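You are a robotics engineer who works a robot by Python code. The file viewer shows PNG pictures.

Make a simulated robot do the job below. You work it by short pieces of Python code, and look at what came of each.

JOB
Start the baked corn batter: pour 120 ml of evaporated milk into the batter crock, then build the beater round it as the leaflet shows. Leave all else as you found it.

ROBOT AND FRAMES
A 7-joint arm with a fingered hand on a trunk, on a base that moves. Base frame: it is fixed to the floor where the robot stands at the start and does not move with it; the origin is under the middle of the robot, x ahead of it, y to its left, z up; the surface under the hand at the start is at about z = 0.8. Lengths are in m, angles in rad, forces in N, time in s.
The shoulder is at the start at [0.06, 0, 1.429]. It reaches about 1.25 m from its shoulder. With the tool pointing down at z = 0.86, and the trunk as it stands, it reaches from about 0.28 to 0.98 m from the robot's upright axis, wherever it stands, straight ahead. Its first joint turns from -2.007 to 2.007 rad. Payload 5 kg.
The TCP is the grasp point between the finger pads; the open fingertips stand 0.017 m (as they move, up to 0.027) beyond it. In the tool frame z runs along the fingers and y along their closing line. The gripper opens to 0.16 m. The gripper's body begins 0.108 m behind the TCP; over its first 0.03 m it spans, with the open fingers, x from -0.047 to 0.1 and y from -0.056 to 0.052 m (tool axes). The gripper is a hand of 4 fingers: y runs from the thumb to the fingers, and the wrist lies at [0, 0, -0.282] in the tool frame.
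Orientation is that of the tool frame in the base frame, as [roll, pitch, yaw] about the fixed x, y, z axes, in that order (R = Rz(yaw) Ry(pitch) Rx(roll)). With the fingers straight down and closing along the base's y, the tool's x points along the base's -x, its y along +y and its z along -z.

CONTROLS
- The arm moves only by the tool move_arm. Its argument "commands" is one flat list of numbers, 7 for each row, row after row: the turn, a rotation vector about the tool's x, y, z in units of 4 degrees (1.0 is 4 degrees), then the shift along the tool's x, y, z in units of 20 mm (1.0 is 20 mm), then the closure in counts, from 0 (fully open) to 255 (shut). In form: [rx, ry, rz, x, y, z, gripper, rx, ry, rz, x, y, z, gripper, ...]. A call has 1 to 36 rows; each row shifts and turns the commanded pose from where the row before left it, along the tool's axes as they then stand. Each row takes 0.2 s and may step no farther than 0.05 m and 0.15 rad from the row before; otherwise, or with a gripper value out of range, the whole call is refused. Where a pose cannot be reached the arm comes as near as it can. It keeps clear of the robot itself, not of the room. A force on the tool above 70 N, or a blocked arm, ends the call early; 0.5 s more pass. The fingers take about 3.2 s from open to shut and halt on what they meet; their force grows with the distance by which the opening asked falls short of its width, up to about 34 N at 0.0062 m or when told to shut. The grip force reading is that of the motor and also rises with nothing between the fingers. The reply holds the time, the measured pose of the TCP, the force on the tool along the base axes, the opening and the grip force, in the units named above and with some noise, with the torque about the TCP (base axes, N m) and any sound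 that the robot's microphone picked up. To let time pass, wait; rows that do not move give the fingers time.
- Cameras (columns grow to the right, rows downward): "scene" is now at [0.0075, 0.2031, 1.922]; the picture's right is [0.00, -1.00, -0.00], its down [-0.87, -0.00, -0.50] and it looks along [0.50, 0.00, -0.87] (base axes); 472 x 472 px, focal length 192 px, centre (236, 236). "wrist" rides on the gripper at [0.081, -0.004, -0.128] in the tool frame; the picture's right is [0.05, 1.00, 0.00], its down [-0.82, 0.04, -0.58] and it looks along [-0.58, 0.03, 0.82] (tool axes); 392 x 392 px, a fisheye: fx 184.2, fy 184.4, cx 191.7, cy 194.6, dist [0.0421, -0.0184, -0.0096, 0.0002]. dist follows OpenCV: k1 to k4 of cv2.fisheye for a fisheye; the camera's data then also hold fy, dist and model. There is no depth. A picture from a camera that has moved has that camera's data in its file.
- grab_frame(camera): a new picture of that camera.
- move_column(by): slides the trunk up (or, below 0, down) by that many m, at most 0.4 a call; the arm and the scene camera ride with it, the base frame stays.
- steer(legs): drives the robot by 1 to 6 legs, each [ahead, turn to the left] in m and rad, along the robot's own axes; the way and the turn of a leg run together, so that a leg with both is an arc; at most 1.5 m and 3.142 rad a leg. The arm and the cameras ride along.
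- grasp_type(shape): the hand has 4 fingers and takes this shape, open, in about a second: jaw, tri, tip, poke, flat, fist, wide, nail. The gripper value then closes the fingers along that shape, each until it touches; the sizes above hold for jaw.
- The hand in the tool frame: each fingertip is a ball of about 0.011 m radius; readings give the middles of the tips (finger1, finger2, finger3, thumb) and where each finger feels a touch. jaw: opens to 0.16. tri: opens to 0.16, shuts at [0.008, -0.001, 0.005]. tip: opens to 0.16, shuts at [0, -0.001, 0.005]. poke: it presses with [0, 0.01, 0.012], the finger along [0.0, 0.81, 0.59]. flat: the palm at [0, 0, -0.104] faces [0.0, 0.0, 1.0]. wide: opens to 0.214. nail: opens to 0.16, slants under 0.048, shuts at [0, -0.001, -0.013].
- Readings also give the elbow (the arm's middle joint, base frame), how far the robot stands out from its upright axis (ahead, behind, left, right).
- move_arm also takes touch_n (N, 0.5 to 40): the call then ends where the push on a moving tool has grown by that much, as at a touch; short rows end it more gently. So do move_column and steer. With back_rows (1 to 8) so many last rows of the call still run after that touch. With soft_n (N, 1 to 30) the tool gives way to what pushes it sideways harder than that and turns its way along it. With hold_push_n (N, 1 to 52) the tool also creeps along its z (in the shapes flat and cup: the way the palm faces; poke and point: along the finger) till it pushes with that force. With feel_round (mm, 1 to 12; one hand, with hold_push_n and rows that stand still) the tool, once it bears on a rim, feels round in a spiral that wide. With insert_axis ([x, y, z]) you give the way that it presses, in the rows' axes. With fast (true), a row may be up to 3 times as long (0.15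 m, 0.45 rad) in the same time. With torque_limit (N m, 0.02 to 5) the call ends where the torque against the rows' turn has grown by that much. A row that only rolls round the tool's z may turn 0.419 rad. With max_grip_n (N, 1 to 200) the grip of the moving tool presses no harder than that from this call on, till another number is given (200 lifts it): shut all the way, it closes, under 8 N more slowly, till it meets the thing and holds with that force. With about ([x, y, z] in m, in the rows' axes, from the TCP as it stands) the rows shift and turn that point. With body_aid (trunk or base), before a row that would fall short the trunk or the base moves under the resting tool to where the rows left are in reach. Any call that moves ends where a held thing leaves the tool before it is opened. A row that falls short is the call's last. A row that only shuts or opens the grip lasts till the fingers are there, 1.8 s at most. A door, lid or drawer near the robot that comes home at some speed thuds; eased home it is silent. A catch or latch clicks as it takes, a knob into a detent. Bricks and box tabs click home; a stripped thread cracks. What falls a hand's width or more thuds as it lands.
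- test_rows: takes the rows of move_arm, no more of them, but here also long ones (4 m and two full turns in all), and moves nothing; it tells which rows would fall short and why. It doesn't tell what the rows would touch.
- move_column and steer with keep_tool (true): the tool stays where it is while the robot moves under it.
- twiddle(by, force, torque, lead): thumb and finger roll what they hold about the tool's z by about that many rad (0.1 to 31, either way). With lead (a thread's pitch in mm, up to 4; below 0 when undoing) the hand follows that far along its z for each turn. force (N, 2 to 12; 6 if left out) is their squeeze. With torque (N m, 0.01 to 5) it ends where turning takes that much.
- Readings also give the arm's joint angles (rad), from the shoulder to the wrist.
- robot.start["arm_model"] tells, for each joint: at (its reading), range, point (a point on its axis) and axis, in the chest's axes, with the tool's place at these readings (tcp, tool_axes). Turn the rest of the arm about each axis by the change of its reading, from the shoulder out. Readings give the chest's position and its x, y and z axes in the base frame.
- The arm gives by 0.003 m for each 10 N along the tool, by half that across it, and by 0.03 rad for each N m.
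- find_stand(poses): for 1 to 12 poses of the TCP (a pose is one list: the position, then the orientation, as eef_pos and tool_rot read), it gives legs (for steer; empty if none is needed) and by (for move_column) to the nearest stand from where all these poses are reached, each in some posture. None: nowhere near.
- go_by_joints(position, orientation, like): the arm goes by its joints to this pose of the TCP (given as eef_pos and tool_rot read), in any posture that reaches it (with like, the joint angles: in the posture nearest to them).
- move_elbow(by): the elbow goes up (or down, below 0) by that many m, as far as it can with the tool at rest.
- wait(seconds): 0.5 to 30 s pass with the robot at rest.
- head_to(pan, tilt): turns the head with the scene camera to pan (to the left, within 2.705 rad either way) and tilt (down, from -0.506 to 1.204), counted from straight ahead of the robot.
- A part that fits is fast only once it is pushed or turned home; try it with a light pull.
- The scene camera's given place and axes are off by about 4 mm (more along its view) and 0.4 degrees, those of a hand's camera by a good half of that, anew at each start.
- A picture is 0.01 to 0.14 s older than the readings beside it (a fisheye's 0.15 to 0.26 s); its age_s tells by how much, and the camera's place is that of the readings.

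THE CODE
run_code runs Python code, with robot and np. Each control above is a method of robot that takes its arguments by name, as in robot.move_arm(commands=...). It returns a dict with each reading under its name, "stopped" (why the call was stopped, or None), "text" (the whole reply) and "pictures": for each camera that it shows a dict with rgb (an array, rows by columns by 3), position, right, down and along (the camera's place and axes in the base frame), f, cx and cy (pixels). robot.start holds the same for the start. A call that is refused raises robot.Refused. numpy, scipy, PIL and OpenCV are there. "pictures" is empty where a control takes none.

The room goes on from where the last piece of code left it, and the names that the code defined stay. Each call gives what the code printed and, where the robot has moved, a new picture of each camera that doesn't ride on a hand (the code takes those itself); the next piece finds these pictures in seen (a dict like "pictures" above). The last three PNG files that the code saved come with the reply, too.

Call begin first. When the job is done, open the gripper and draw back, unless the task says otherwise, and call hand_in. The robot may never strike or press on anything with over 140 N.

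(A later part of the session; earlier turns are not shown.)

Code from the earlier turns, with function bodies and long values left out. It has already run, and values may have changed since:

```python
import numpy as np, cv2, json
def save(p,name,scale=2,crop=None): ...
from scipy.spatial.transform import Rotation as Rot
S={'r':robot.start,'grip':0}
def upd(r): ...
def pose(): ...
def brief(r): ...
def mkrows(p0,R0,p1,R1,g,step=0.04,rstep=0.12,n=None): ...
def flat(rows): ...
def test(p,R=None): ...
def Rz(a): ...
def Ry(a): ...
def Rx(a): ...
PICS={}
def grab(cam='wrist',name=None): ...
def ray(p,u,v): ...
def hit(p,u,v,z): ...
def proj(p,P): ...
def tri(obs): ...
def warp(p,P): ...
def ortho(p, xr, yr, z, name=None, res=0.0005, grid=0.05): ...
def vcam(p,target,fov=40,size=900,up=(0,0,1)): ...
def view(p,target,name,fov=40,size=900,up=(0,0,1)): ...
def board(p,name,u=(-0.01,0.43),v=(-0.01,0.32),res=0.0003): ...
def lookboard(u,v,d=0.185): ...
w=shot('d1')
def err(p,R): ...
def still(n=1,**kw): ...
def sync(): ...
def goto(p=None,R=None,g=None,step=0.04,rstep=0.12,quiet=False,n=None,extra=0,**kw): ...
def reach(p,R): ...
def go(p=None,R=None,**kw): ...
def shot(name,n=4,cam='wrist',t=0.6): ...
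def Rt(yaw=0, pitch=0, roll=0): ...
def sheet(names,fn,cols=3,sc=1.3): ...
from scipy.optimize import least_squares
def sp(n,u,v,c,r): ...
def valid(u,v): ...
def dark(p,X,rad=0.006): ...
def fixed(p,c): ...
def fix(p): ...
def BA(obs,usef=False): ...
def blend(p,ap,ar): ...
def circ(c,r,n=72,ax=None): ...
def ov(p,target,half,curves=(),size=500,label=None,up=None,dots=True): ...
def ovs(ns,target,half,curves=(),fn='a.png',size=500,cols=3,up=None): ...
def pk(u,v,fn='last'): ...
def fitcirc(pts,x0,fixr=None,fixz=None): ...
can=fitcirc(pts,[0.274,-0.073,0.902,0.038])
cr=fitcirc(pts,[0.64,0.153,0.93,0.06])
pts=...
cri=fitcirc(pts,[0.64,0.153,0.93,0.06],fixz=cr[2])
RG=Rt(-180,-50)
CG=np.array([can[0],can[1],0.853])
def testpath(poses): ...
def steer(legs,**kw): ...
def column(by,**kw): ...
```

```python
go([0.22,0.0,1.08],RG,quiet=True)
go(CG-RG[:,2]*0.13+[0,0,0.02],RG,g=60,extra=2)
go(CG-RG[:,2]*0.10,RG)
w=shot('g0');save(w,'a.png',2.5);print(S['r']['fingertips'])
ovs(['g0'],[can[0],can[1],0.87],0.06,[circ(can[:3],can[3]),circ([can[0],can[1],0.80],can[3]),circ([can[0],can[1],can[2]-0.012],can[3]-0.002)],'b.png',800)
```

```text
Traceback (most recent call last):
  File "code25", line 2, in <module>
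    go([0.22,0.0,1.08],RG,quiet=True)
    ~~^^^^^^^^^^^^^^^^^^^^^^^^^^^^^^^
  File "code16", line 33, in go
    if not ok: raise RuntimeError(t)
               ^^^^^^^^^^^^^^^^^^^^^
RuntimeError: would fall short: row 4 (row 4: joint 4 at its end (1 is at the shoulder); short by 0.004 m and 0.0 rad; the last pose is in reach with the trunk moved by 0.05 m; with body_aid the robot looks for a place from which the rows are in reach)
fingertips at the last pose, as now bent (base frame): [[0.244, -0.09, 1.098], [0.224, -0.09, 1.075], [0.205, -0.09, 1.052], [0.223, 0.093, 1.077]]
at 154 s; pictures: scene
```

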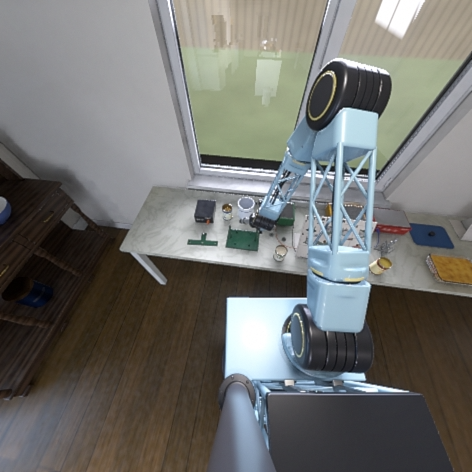

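```python
go([0.25,-0.03,1.04],RG,quiet=True)
go(CG-RG[:,2]*0.11+[0,0,0.02],RG,g=60,extra=2)
go(CG-RG[:,2]*0.09,RG)
w=shot('g0');save(w,'a.png',2.5);print(S['r']['fingertips'])
ovs(['g0'],[can[0],can[1],0.87],0.06,[circ(can[:3],can[3]),circ([can[0],can[1],0.80],can[3]),circ([can[0],can[1],can[2]-0.012],can[3]-0.002)],'b.png',800)
```

```text
time:157.7 | eef_pos:[0.1902, -0.0742, 0.9393] | tool_rot:[3.139, -0.873, 0.003] | wrist_force:[-0.1, 0.7, -0.2] | moment:[0.0, -0.01, 0.01] | gripper_width:0.1205 | gripper_force:0.1 | stopped:None
    ['mean force: [0.0, 0.03, -0.27]', "joints allow a turn about the tool's z of: [2.967, -2.793]"]
time:158.5 | eef_pos:[0.2026, -0.0736, 0.9064] | tool_rot:[3.14, -0.875, 0.005] | wrist_force:[-0.1, 0.3, -0.4] | moment:[0.01, -0.02, 0.0] | gripper_width:0.1205 | gripper_force:0.0 | stopped:None
    ["joints allow a turn about the tool's z of: [2.793, -2.793]"]
[[0.0296, 0.0708, 0.0069], [-0.0002, 0.0705, 0.0067], [-0.0302, 0.071, 0.0076], [-0.0006, -0.0743, 0.0035]]
at 159 s; pictures: scene, a.png, b.png
```

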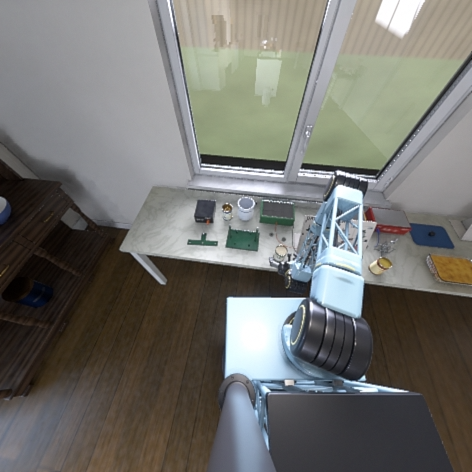

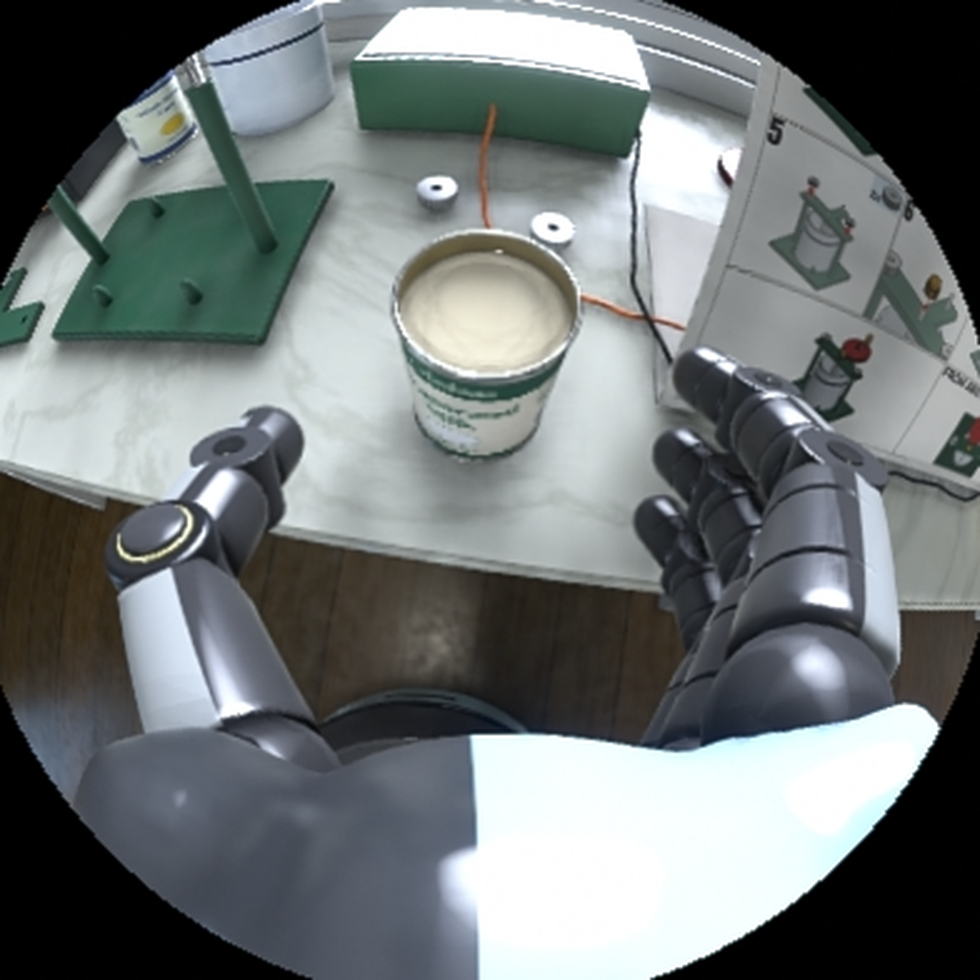

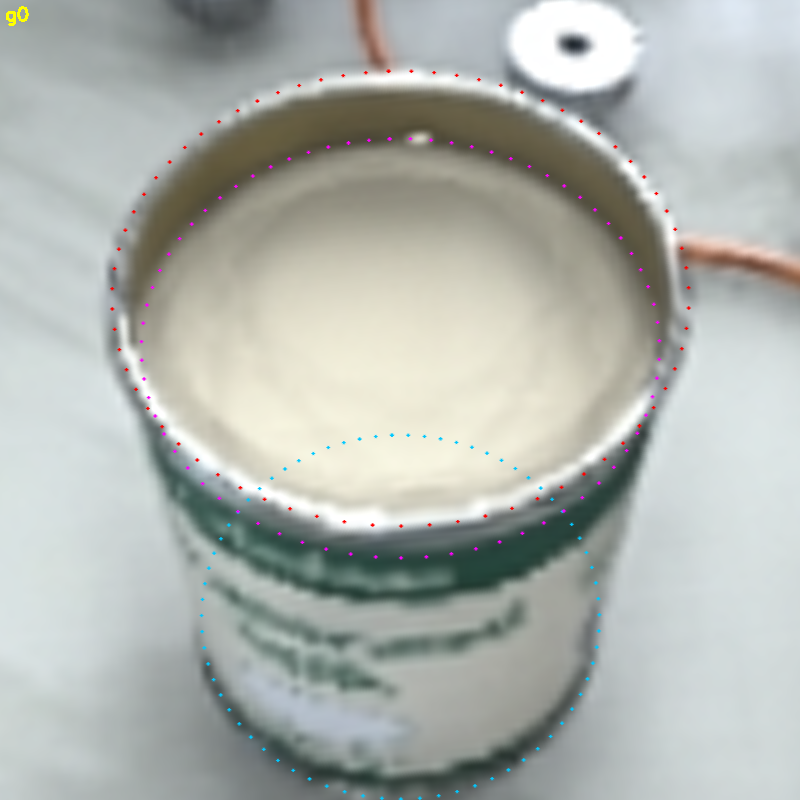

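```python
def weigh(n=1,t=30):
    v=[upd(robot.wait(seconds=t))['mean force'] for i in range(n)];print('mean force',v);return np.mean(v,0)
tare=weigh()
go(CG-RG[:,2]*0.005+[0,0.0005,0.001],RG,step=0.012,touch_n=4)
w=shot('g1');save(w,'a.png',2.5)
```

```text
mean force [[0.01, 0.02, 0.01]]
time:193.0 | eef_pos:[0.2694, -0.0729, 0.8569] | tool_rot:[3.139, -0.873, 0.003] | wrist_force:[0.0, -0.4, 0.8] | moment:[0.0, -0.01, 0.01] | gripper_width:0.1205 | gripper_force:0.1 | stopped:None
    ["joints allow a turn about the tool's z of: [2.269, -2.618]"]
at 194 s; pictures: scene, a.png
```

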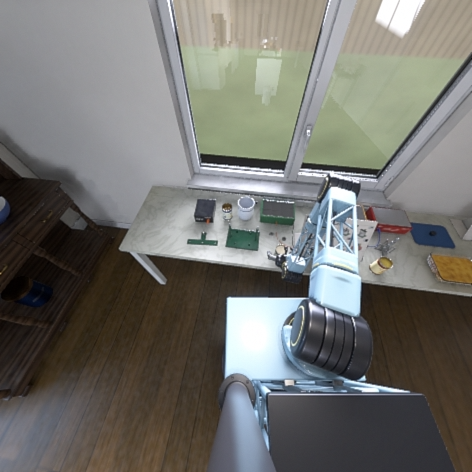

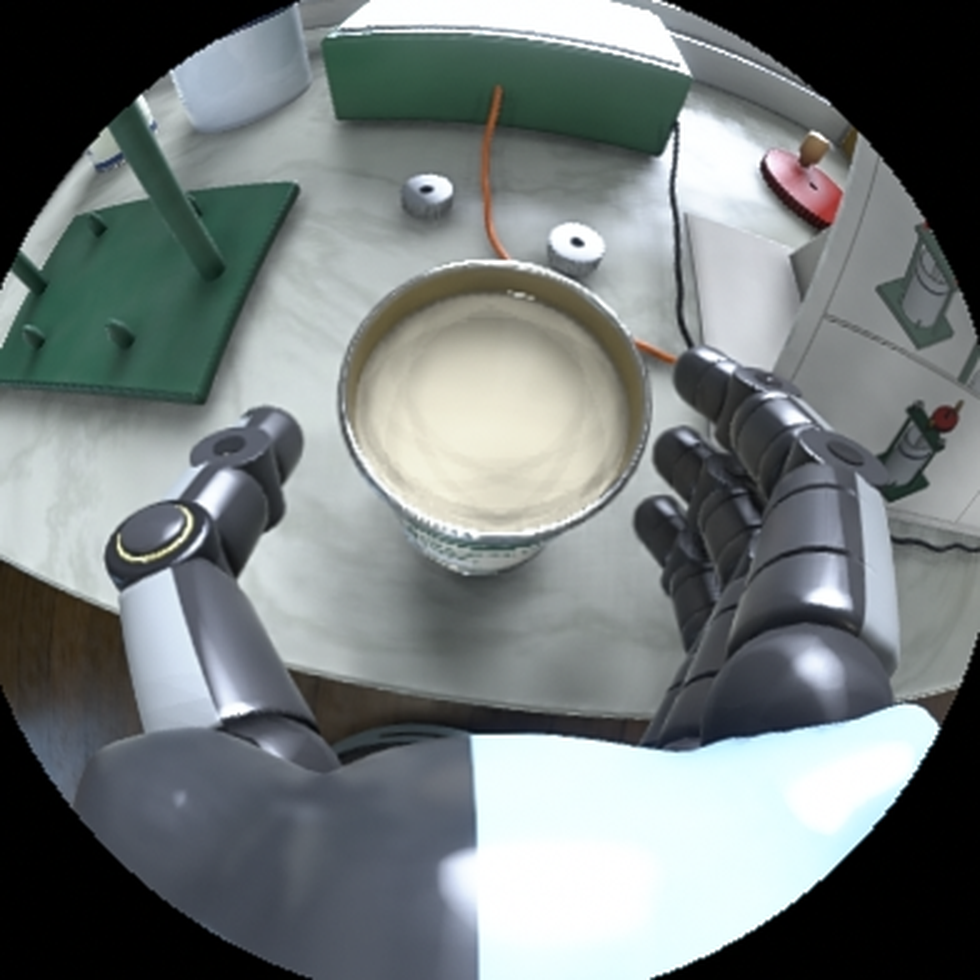

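```python
def grip(g,n=1,quiet=False,**kw):
    S['grip']=g
    r=upd(robot.move_arm(commands=flat([[0,0,0,0,0,0,g]]*n),**kw))
    if not quiet: brief(r);print('   tips',r['fingertips'])
    return r
for g in (110,125): grip(g,2,quiet=True,max_grip_n=20)
grip(255,6,max_grip_n=20)
w=shot('g2');save(w,'a.png',2.5);brief(S['r'])
```

```text
time:198.3 | eef_pos:[0.2698, -0.0727, 0.8564] | tool_rot:[3.137, -0.87, 0.005] | wrist_force:[0.0, 1.4, 0.1] | moment:[-0.05, 0.05, -0.02] | gripper_width:0.0653 | gripper_force:20.2 | stopped:None
    ['mean force: [0.17, -0.02, 0.17]', 'touch: [[0.0277, 0.0343, 0.0042], [0.0005, 0.0389, 0.007], [-0.0283, 0.0362, 0.0089], [-0.0008, -0.0352, 0.0027]]', "joints allow a turn about the tool's z of: [2.443, -2.618]"]
   tips [[0.0301, 0.0424, 0.0065], [0.0006, 0.0469, 0.0059], [-0.0296, 0.0424, 0.006], [-0.0003, -0.0451, 0.0043]]
time:198.9 | eef_pos:[0.2698, -0.0728, 0.8564] | tool_rot:[3.137, -0.87, 0.005] | wrist_force:[0.3, 0.9, 0.9] | moment:[0.01, 0.03, -0.02] | gripper_width:0.0653 | gripper_force:20.5 | stopped:None
    ['mean force: [0.31, 1.04, -0.16]', 'touch: [[0.0279, 0.0343, 0.004], [-0.0005, 0.0386, 0.0066], [-0.0279, 0.0359, 0.0088], [-0.0007, -0.0349, 0.0033]]']
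at 199 s; pictures: scene, a.png
```

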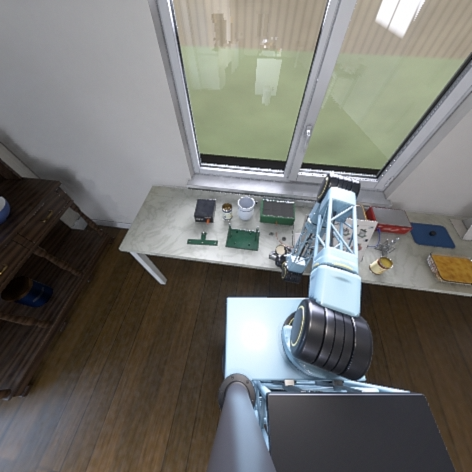

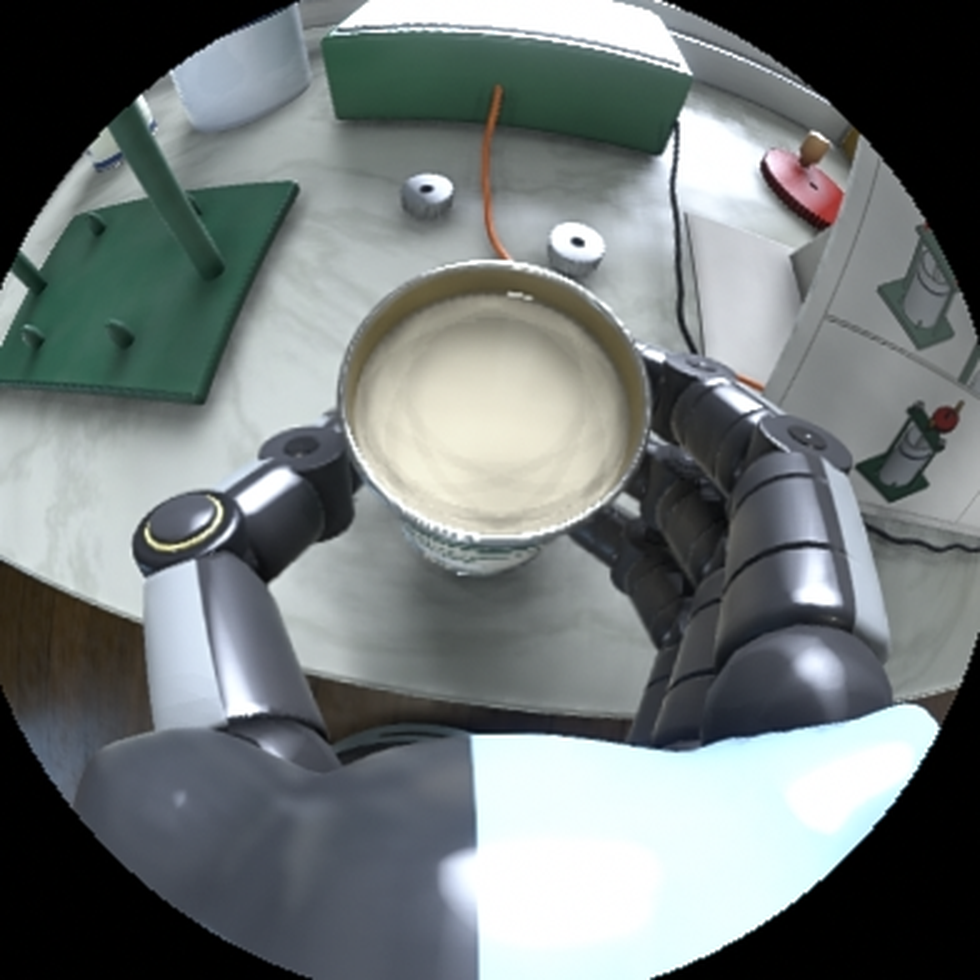

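```python
def path_rows(poses,g=None):
    p0,R0=S['cmd'];rows=[]
    for p,R in poses:
        rows+=mkrows(p0,R0,np.array(p,float),R,S['grip'] if g is None else g,n=1);p0,R0=np.array(p,float),R
    return rows
def run_path(poses,quiet=False,**kw):
    rows=path_rows(poses)
    t=robot.test_rows(commands=flat(rows))['text']
    if not t.startswith('every row'): raise RuntimeError(t)
    r=upd(robot.move_arm(commands=flat(rows),**kw))
    bad=r['stopped'] or 'out of reach' in r['text']
    if bad: sync()
    else: S['cmd']=(np.array(poses[-1][0],float),poses[-1][1])
    if bad or not quiet: brief(r)
    return r
def smooth(p=None,R=None,n=None,v=0.06,**kw):
    p0,R0=S['cmd']
    if p is None:p=p0
    if R is None:R=R0
    p=np.array(p,float);rv=Rot.from_matrix(R0.T@R).as_rotvec()
    if n is None:n=int(np.clip(max(np.linalg.norm(p-p0)/v/0.2,np.linalg.norm(rv)/0.05),8,36))
    t=np.arange(1,n+1)/n;s=t-np.sin(2*np.pi*t)/(2*np.pi)
    return run_path([(p0+(p-p0)*k,R0@Rot.from_rotvec(rv*k).as_matrix()) for k in s],**kw)
GRASP_CAN=(S['cmd'][0].copy(),S['cmd'][1].copy());pm,Rm=pose()
CAN_T=Rm.T@(np.array(can[:3])-pm);CAN_AX=Rm.T@np.array([0,0,1.])
smooth(GRASP_CAN[0]+[0,0,0.04],n=12)
upd(robot.wait(seconds=2))
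W0=weigh(3)
w=shot('g3',8);save(w,'a.png',2.5)
def canov(n,depth,fn,ri=0.0358,dc=np.zeros(3)):
    p=PICS[n];pm,Rm=p['tcp'];c=pm+Rm@(CAN_T+dc);ax=Rm@CAN_AX
    ovs([n],c,0.045,[circ(c,0.0375,ax=ax),circ(c,ri,ax=ax),circ(c-ax*depth,ri)],fn,900,up=(1,0,0))
canov('g3',0.012,'b.png')
```

```text
time:201.4 | eef_pos:[0.2699, -0.073, 0.8966] | tool_rot:[3.139, -0.874, 0.003] | wrist_force:[0.1, 0.6, -4.4] | moment:[0.01, 0.01, 0.02] | gripper_width:0.0652 | gripper_force:20.1 | stopped:None
    ['touch: [[0.0283, 0.0342, 0.0042], [0.0015, 0.0397, 0.007], [-0.027, 0.0369, 0.0104], [-0.0001, -0.035, 0.0031]]', "joints allow a turn about the tool's z of: [2.618, -2.793]"]
mean force [[-0.02, 0.01, -4.16], [-0.02, -0.06, -4.15], [0.0, 0.01, -4.09]]
at 294 s; pictures: scene, a.png, b.png
```

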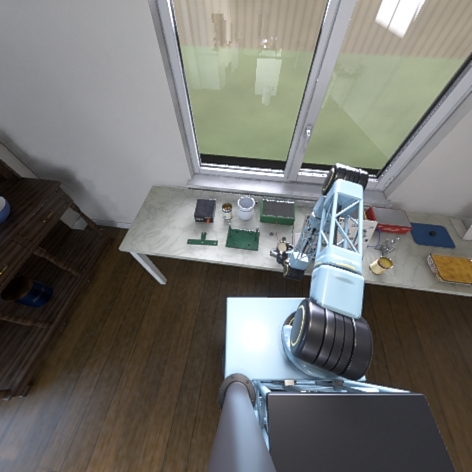

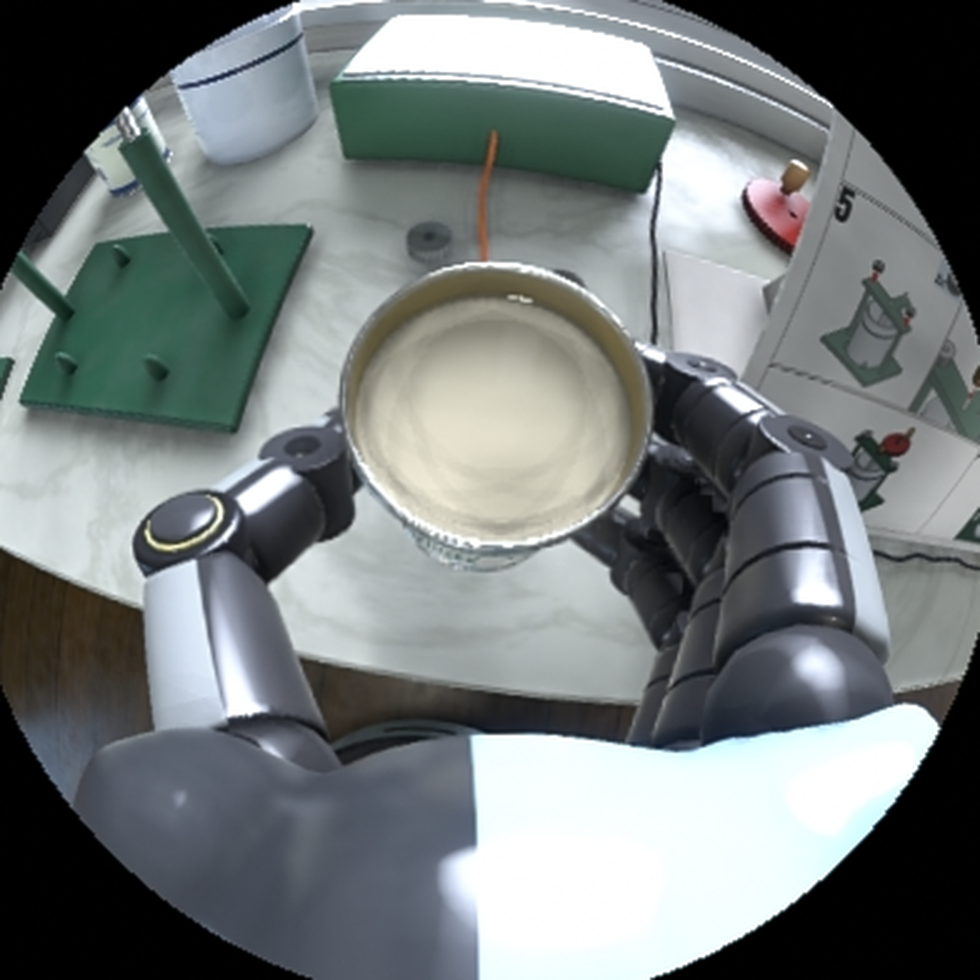

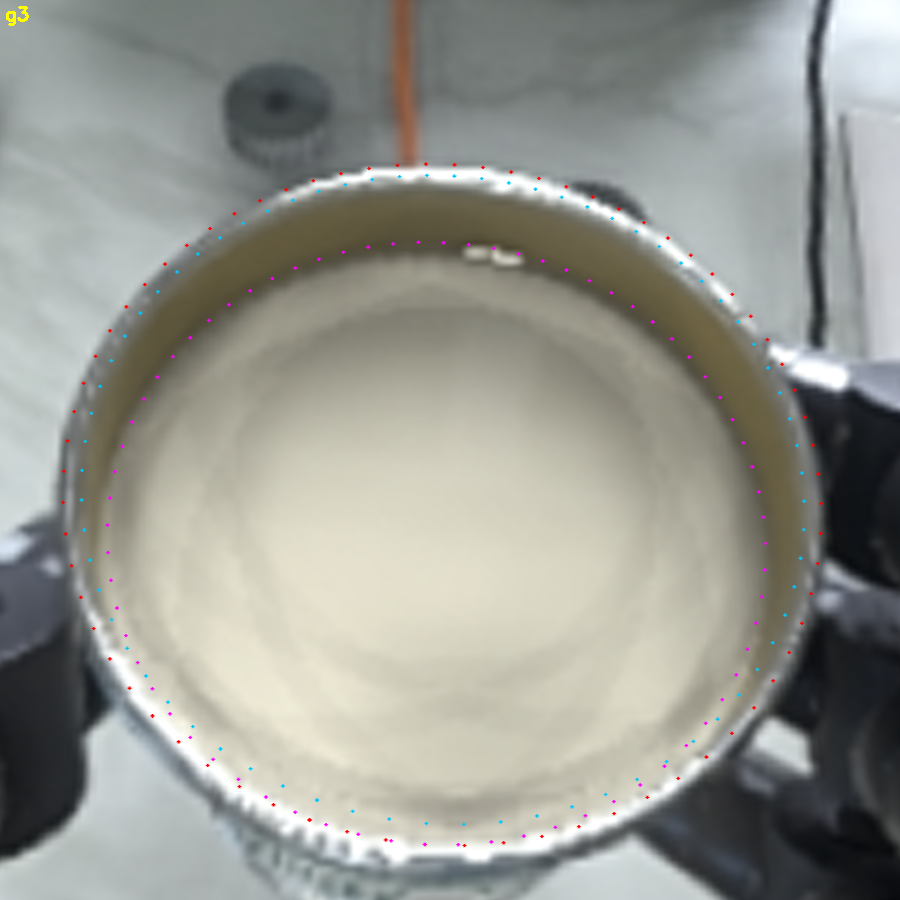

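```python
LIP_T=CAN_T+Rm.T@np.array([0.036,0,0])+Rm.T@np.array([-0.001,0,0])
def pourpose(th,lx=0.636,extra=0.0):
    t=np.radians(max(th,1e-3));d=lx-0.580
    h=min(0.1*np.cos(t)+0.012,d/np.tan(t)+0.012/np.sin(t))
    R=Ry(th)@RG;return np.array([lx,0.151,0.928+h+extra])-R@LIP_T,R
smooth([0.275,-0.06,1.065])
p,R=pourpose(0,extra=0.03);print(p)
smooth(p,R)
w=shot('p0');save(w,'a.png',2.5)
print(robot.test_rows(commands=flat(path_rows([pourpose(t) for t in range(0,58,2)])))['text'])
ovs(['p0'],[cr[0],cr[1],0.92],0.12,[circ(cr[:3],cr[3]),circ([cr[0],cr[1],0.80],cr[3])],'b.png',700)
```

```text
time:297.4 | eef_pos:[0.2757, -0.0595, 1.0652] | tool_rot:[3.139, -0.874, 0.003] | wrist_force:[0.1, -0.3, -4.3] | moment:[0.04, 0.02, -0.02] | gripper_width:0.0652 | gripper_force:19.9 | stopped:None
    ['touch: [[0.0283, 0.0341, 0.0038], [0.0004, 0.0393, 0.0069], [-0.0271, 0.0366, 0.0102], [-0.0005, -0.0349, 0.0024]]', "joints allow a turn about the tool's z of: [3.142, -4.014]"]
[0.5972847  0.15257064 1.0258729 ]
time:304.3 | eef_pos:[0.5966, 0.1548, 1.024] | tool_rot:[3.139, -0.874, 0.003] | wrist_force:[-0.3, 0.4, -3.4] | moment:[0.03, 0.0, -0.01] | gripper_width:0.0651 | gripper_force:20.1 | stopped:None
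    ['touch: [[0.028, 0.0335, 0.0037], [0.0004, 0.0396, 0.0074], [-0.0273, 0.0358, 0.0091], [-0.0007, -0.0353, 0.0036]]', "joints allow a turn about the tool's z of: [2.967, -4.189]"]
every row is in reach
fingertips at the last pose, as now bent (base frame): [[0.606, 0.112, 0.977], [0.576, 0.106, 0.98], [0.546, 0.111, 0.983], [0.576, 0.197, 0.982]]
at 305 s; pictures: scene, a.png, b.png
```

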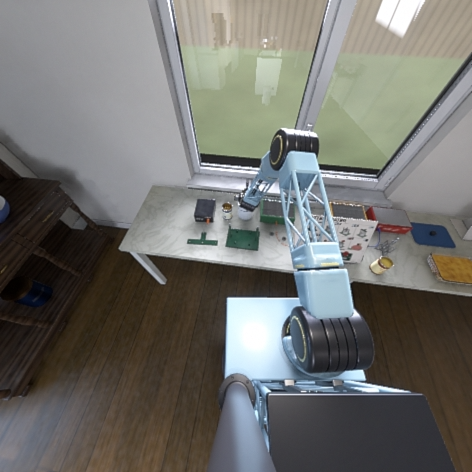

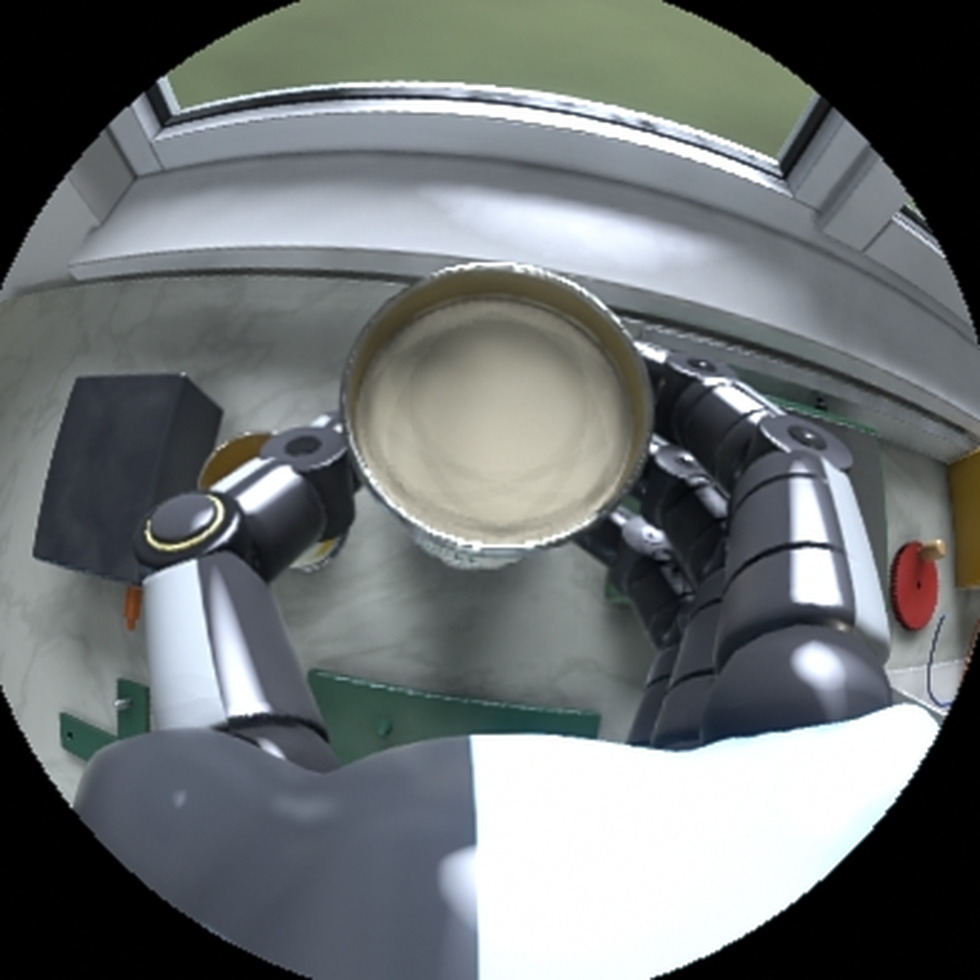

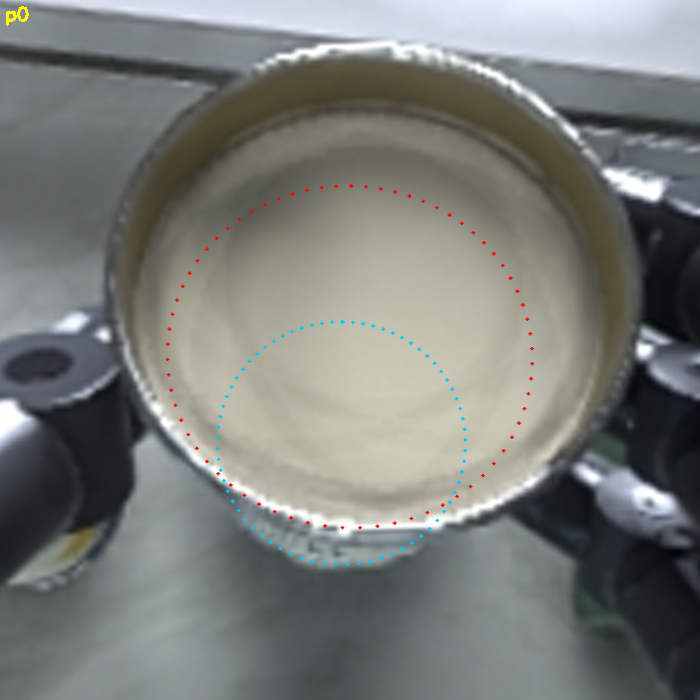

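```python
smooth(*pourpose(15),n=15)
w=shot('p1');save(w,'a.png',2.5)
ovs(['p1'],[cr[0],cr[1],0.92],0.12,[circ(cr[:3],cr[3]),circ([cr[0],cr[1],0.80],cr[3])],'b.png',700)
s=grab('scene');view(s,[0.62,0.15,0.95],'c.png',18,700);
```

```text
time:308.4 | eef_pos:[0.5847, 0.154, 1.0029] | tool_rot:[-3.138, -0.604, -0.001] | wrist_force:[0.4, -0.6, -4.8] | moment:[0.04, 0.04, 0.04] | gripper_width:0.0649 | gripper_force:19.8 | stopped:None
    ['touch: [[0.0277, 0.0344, 0.004], [0.0001, 0.0393, 0.0071], [-0.0269, 0.036, 0.01], [-0.0015, -0.0349, 0.0031]]', "joints allow a turn about the tool's z of: [3.316, -6.109]"]
at 309 s; pictures: scene, a.png, b.png, c.png
```

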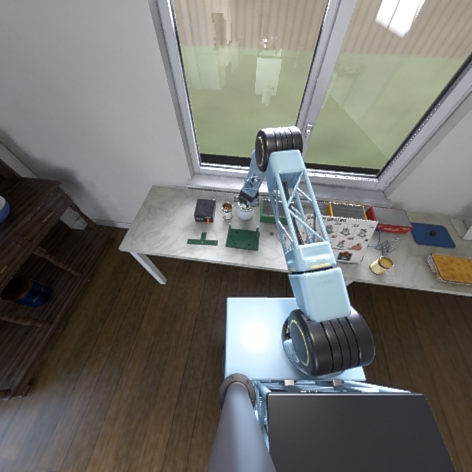

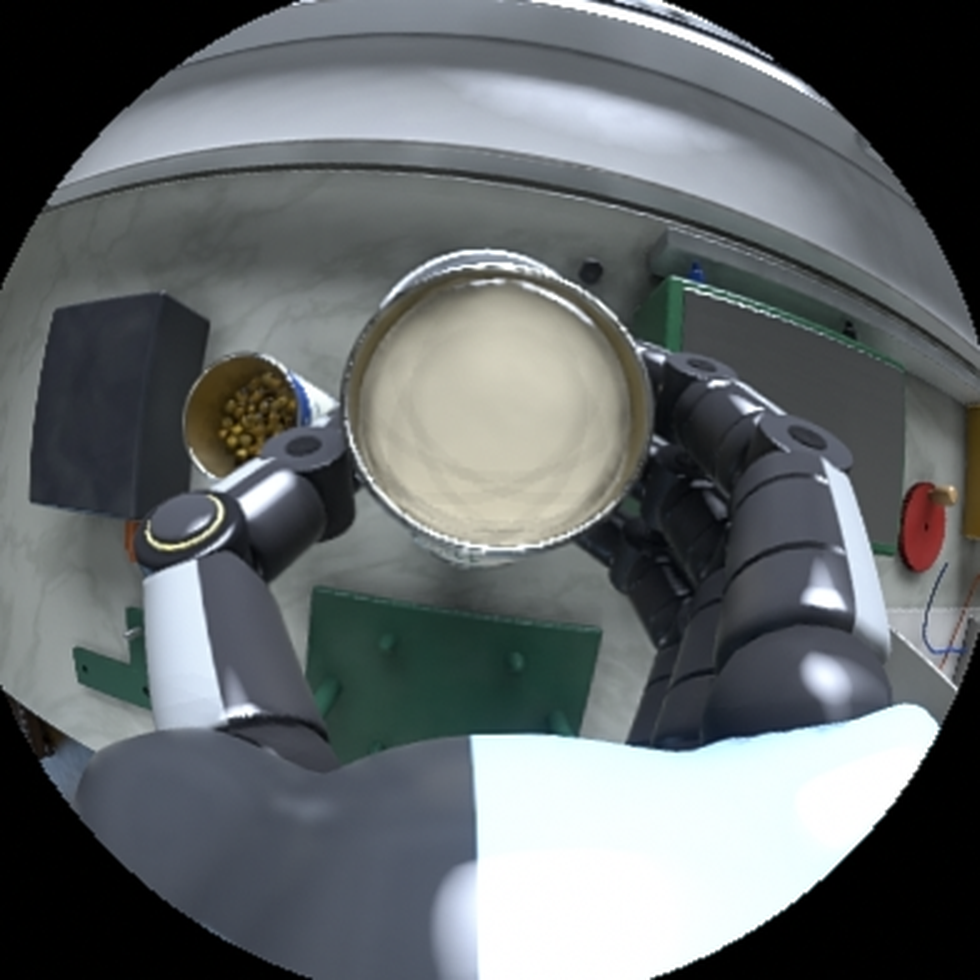

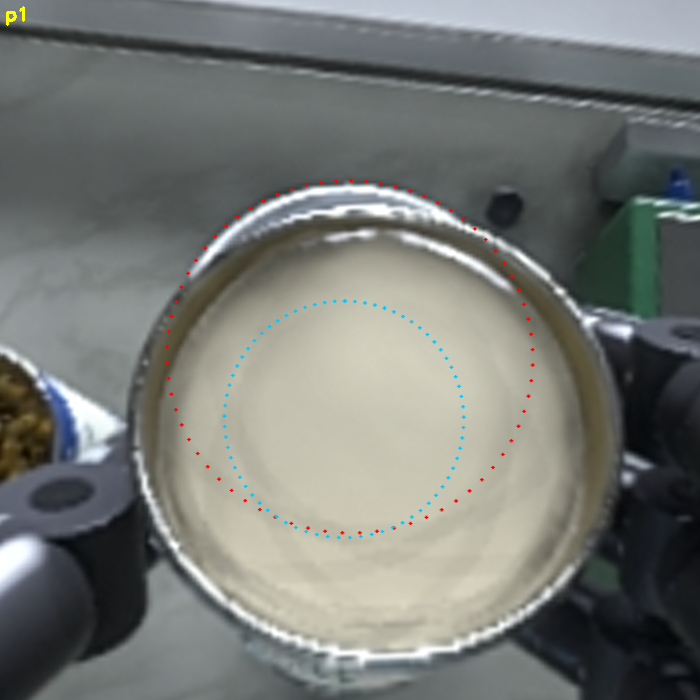

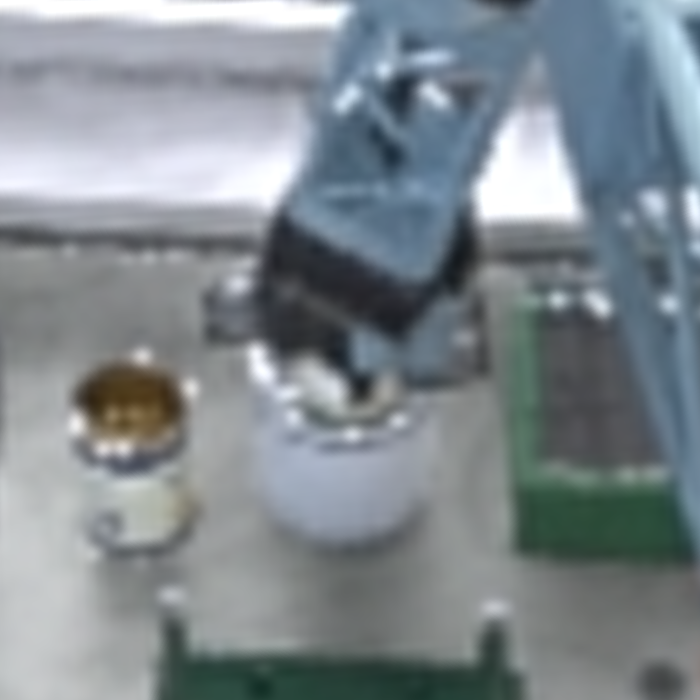

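```python
run_path([pourpose(t) for t in np.linspace(16,32,17)])
w=grab('wrist');save(w,'a.png',2.5)
upd(robot.wait(seconds=4))
W=weigh(1);print('poured ml',(W[2]-W0[2])/9.81/1.066*1000,'geom',np.pi*3.6**2*(3.6*np.tan(np.radians(32))-1.25))
w=shot('p2');save(w,'b.png',2.5)
```

```text
time:313.2 | eef_pos:[0.578, 0.1556, 1.0068] | tool_rot:[3.139, -0.311, 0.003] | wrist_force:[0.5, -0.2, -4.4] | moment:[0.02, -0.04, 0.0] | gripper_width:0.0647 | gripper_force:20.5 | stopped:None
    ['touch: [[0.0284, 0.0351, 0.0037], [0.0011, 0.039, 0.0065], [-0.0273, 0.0345, 0.0094], [-0.0007, -0.0347, 0.0025]]', "joints allow a turn about the tool's z of: [1.92, -5.585]"]
mean force [[-0.02, -0.03, -3.89]]
poured ml 23.268875361066033 geom 40.69589115809635
at 349 s; pictures: scene, a.png, b.png
```

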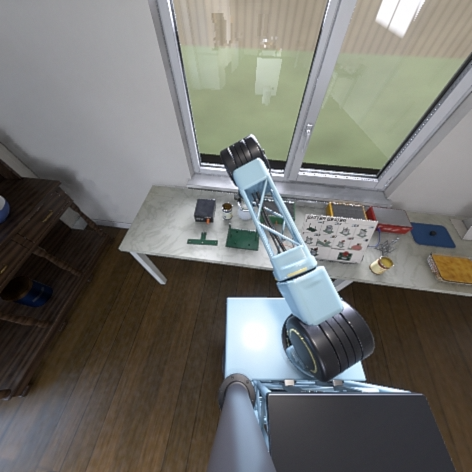

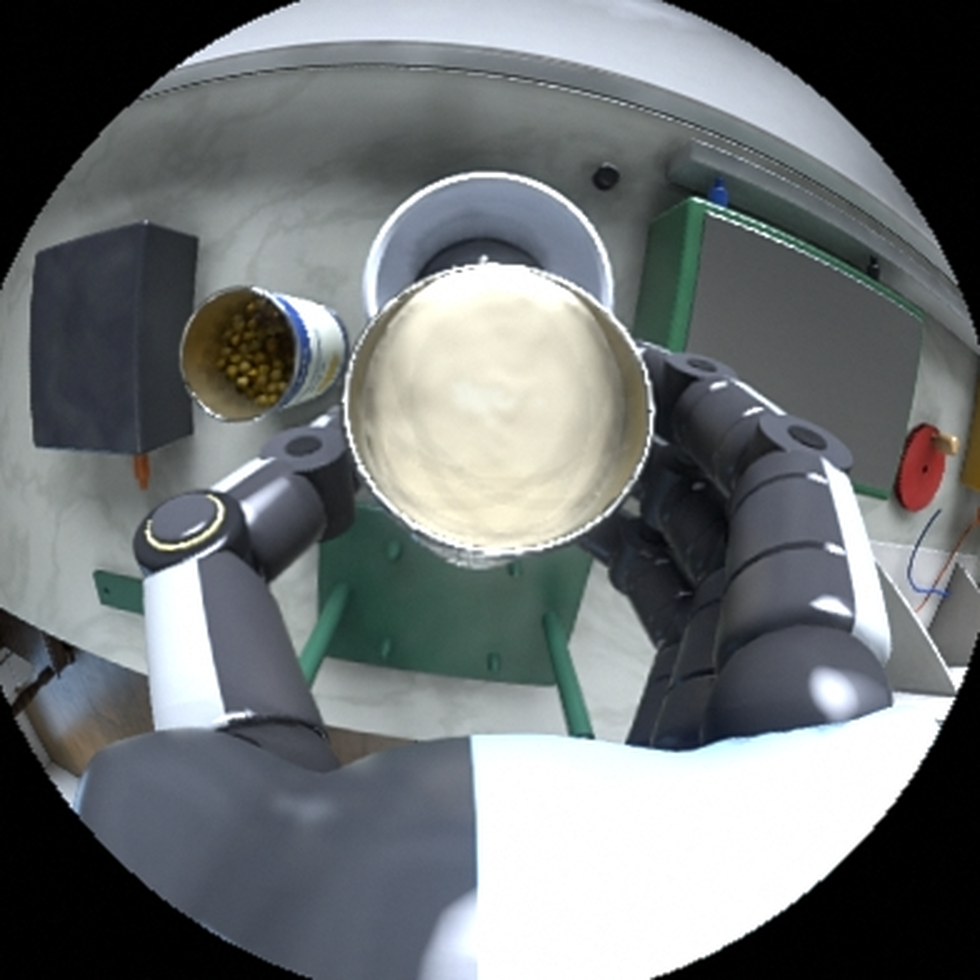

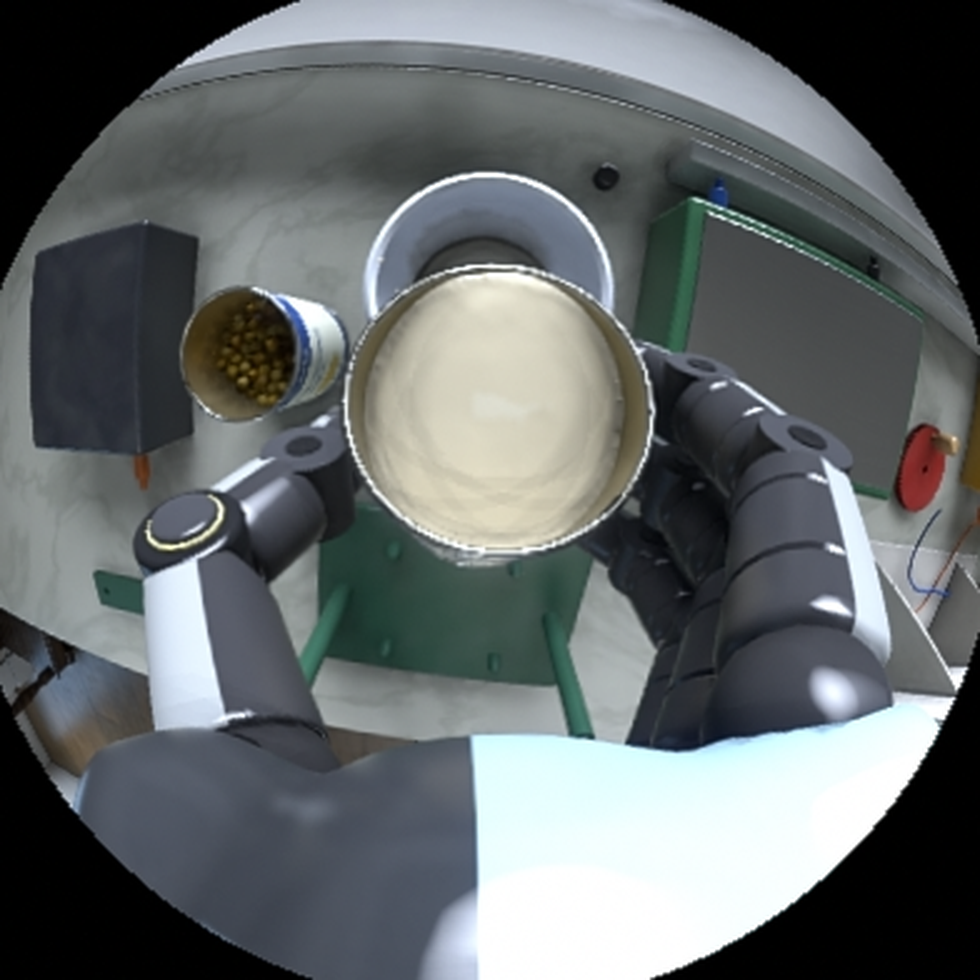

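```python
run_path([pourpose(t) for t in np.linspace(33,45,14)])
w=grab('wrist');save(w,'a.png',2.5)
upd(robot.wait(seconds=10))
W=weigh(2);print('poured ml',(W[2]-W0[2])/9.81/1.066*1000,'geom',np.pi*3.6**2*(3.6*np.tan(np.radians(45))-1.25))
w=shot('p3');save(w,'b.png',2.5)
```

```text
time:352.4 | eef_pos:[0.576, 0.1528, 0.9954] | tool_rot:[3.141, -0.093, 0.0] | wrist_force:[0.1, 1.1, -3.0] | moment:[0.01, 0.01, -0.01] | gripper_width:0.0644 | gripper_force:20.3 | stopped:None
    ['touch: [[0.0279, 0.0341, 0.0038], [0.0008, 0.0395, 0.0063], [-0.0277, 0.035, 0.0095], [-0.0015, -0.0359, 0.0031]]', "joints allow a turn about the tool's z of: [1.745, -5.236]"]
mean force [[0.05, 0.05, -3.38], [0.0, 0.02, -3.4]]
poured ml 71.0816329522976 geom 95.68034585773073
at 425 s; pictures: scene, a.png, b.png
```

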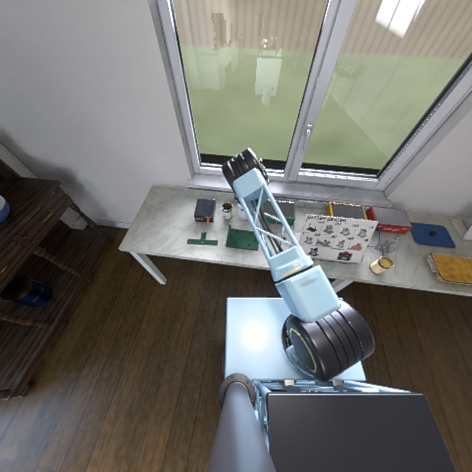

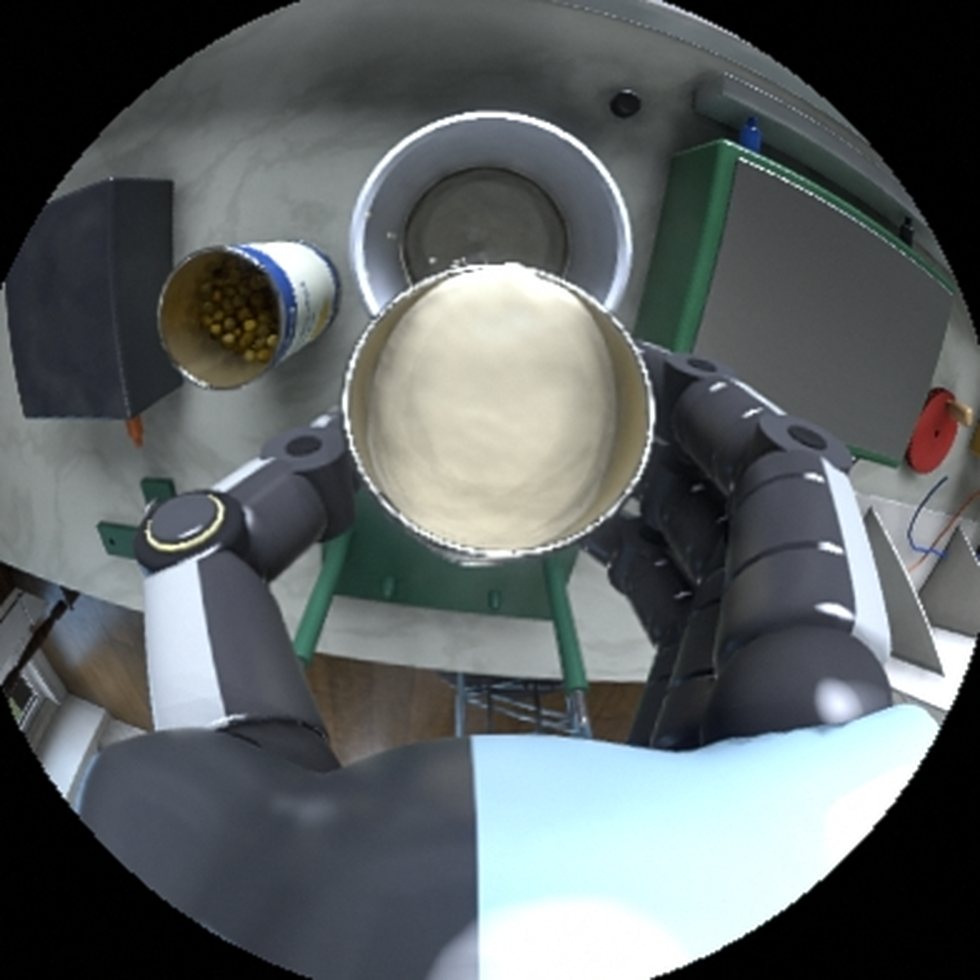

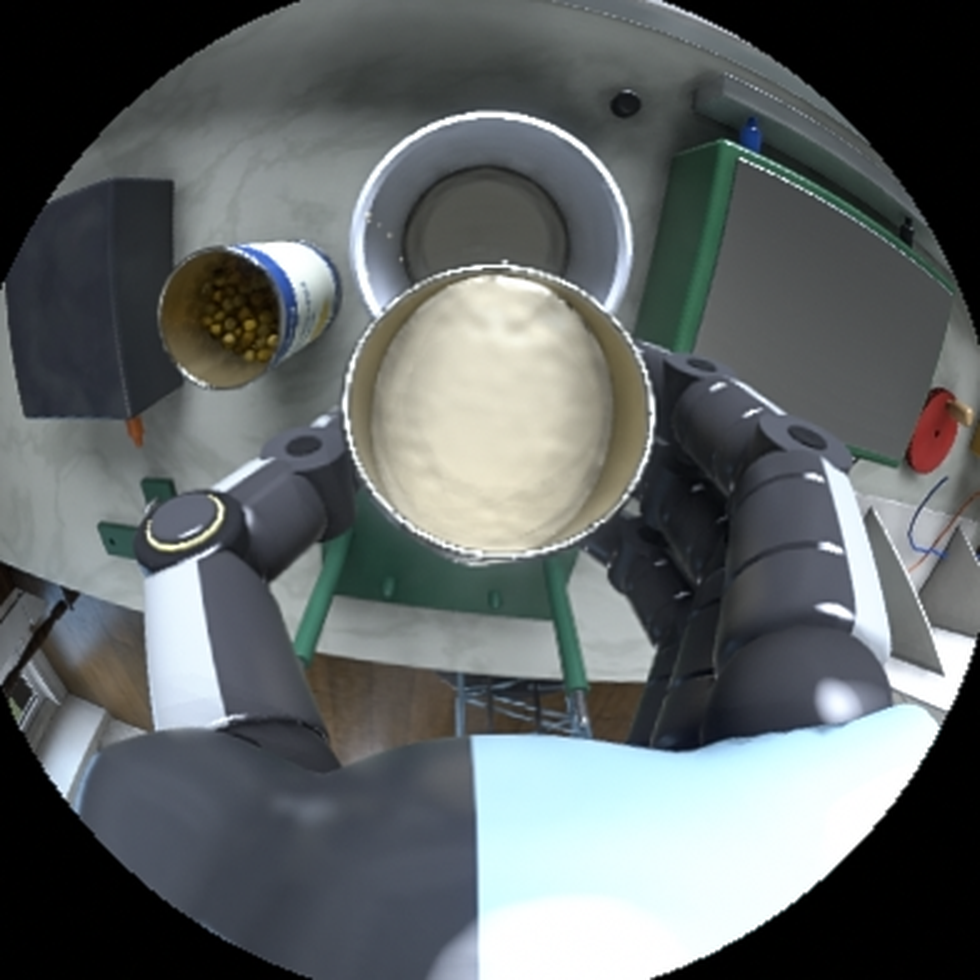

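```python
smooth(*pourpose(45,0.630),n=8,quiet=True)
run_path([pourpose(t,0.630) for t in np.linspace(45.4,52,16)])
upd(robot.wait(seconds=10))
W=weigh(3);print('poured ml',(W[2]-W0[2])/9.81/1.066*1000)
w=shot('p4');save(w,'b.png',2.5)
```

```text
time:430.5 | eef_pos:[0.5704, 0.1539, 0.9845] | tool_rot:[3.139, 0.035, 0.0] | wrist_force:[-1.0, 0.7, -3.0] | moment:[-0.01, -0.04, -0.04] | gripper_width:0.0643 | gripper_force:19.9 | stopped:None
    ['touch: [[0.0278, 0.0348, 0.0042], [0.0007, 0.0388, 0.0065], [-0.0262, 0.0349, 0.0093], [-0.0014, -0.0348, 0.0033]]', "joints allow a turn about the tool's z of: [1.745, -5.061]"]
mean force [[-0.01, 0.01, -3.1], [0.01, 0.02, -3.14], [0.0, -0.02, -3.06]]
poured ml 98.81303235521183
at 531 s; pictures: scene, b.png
```

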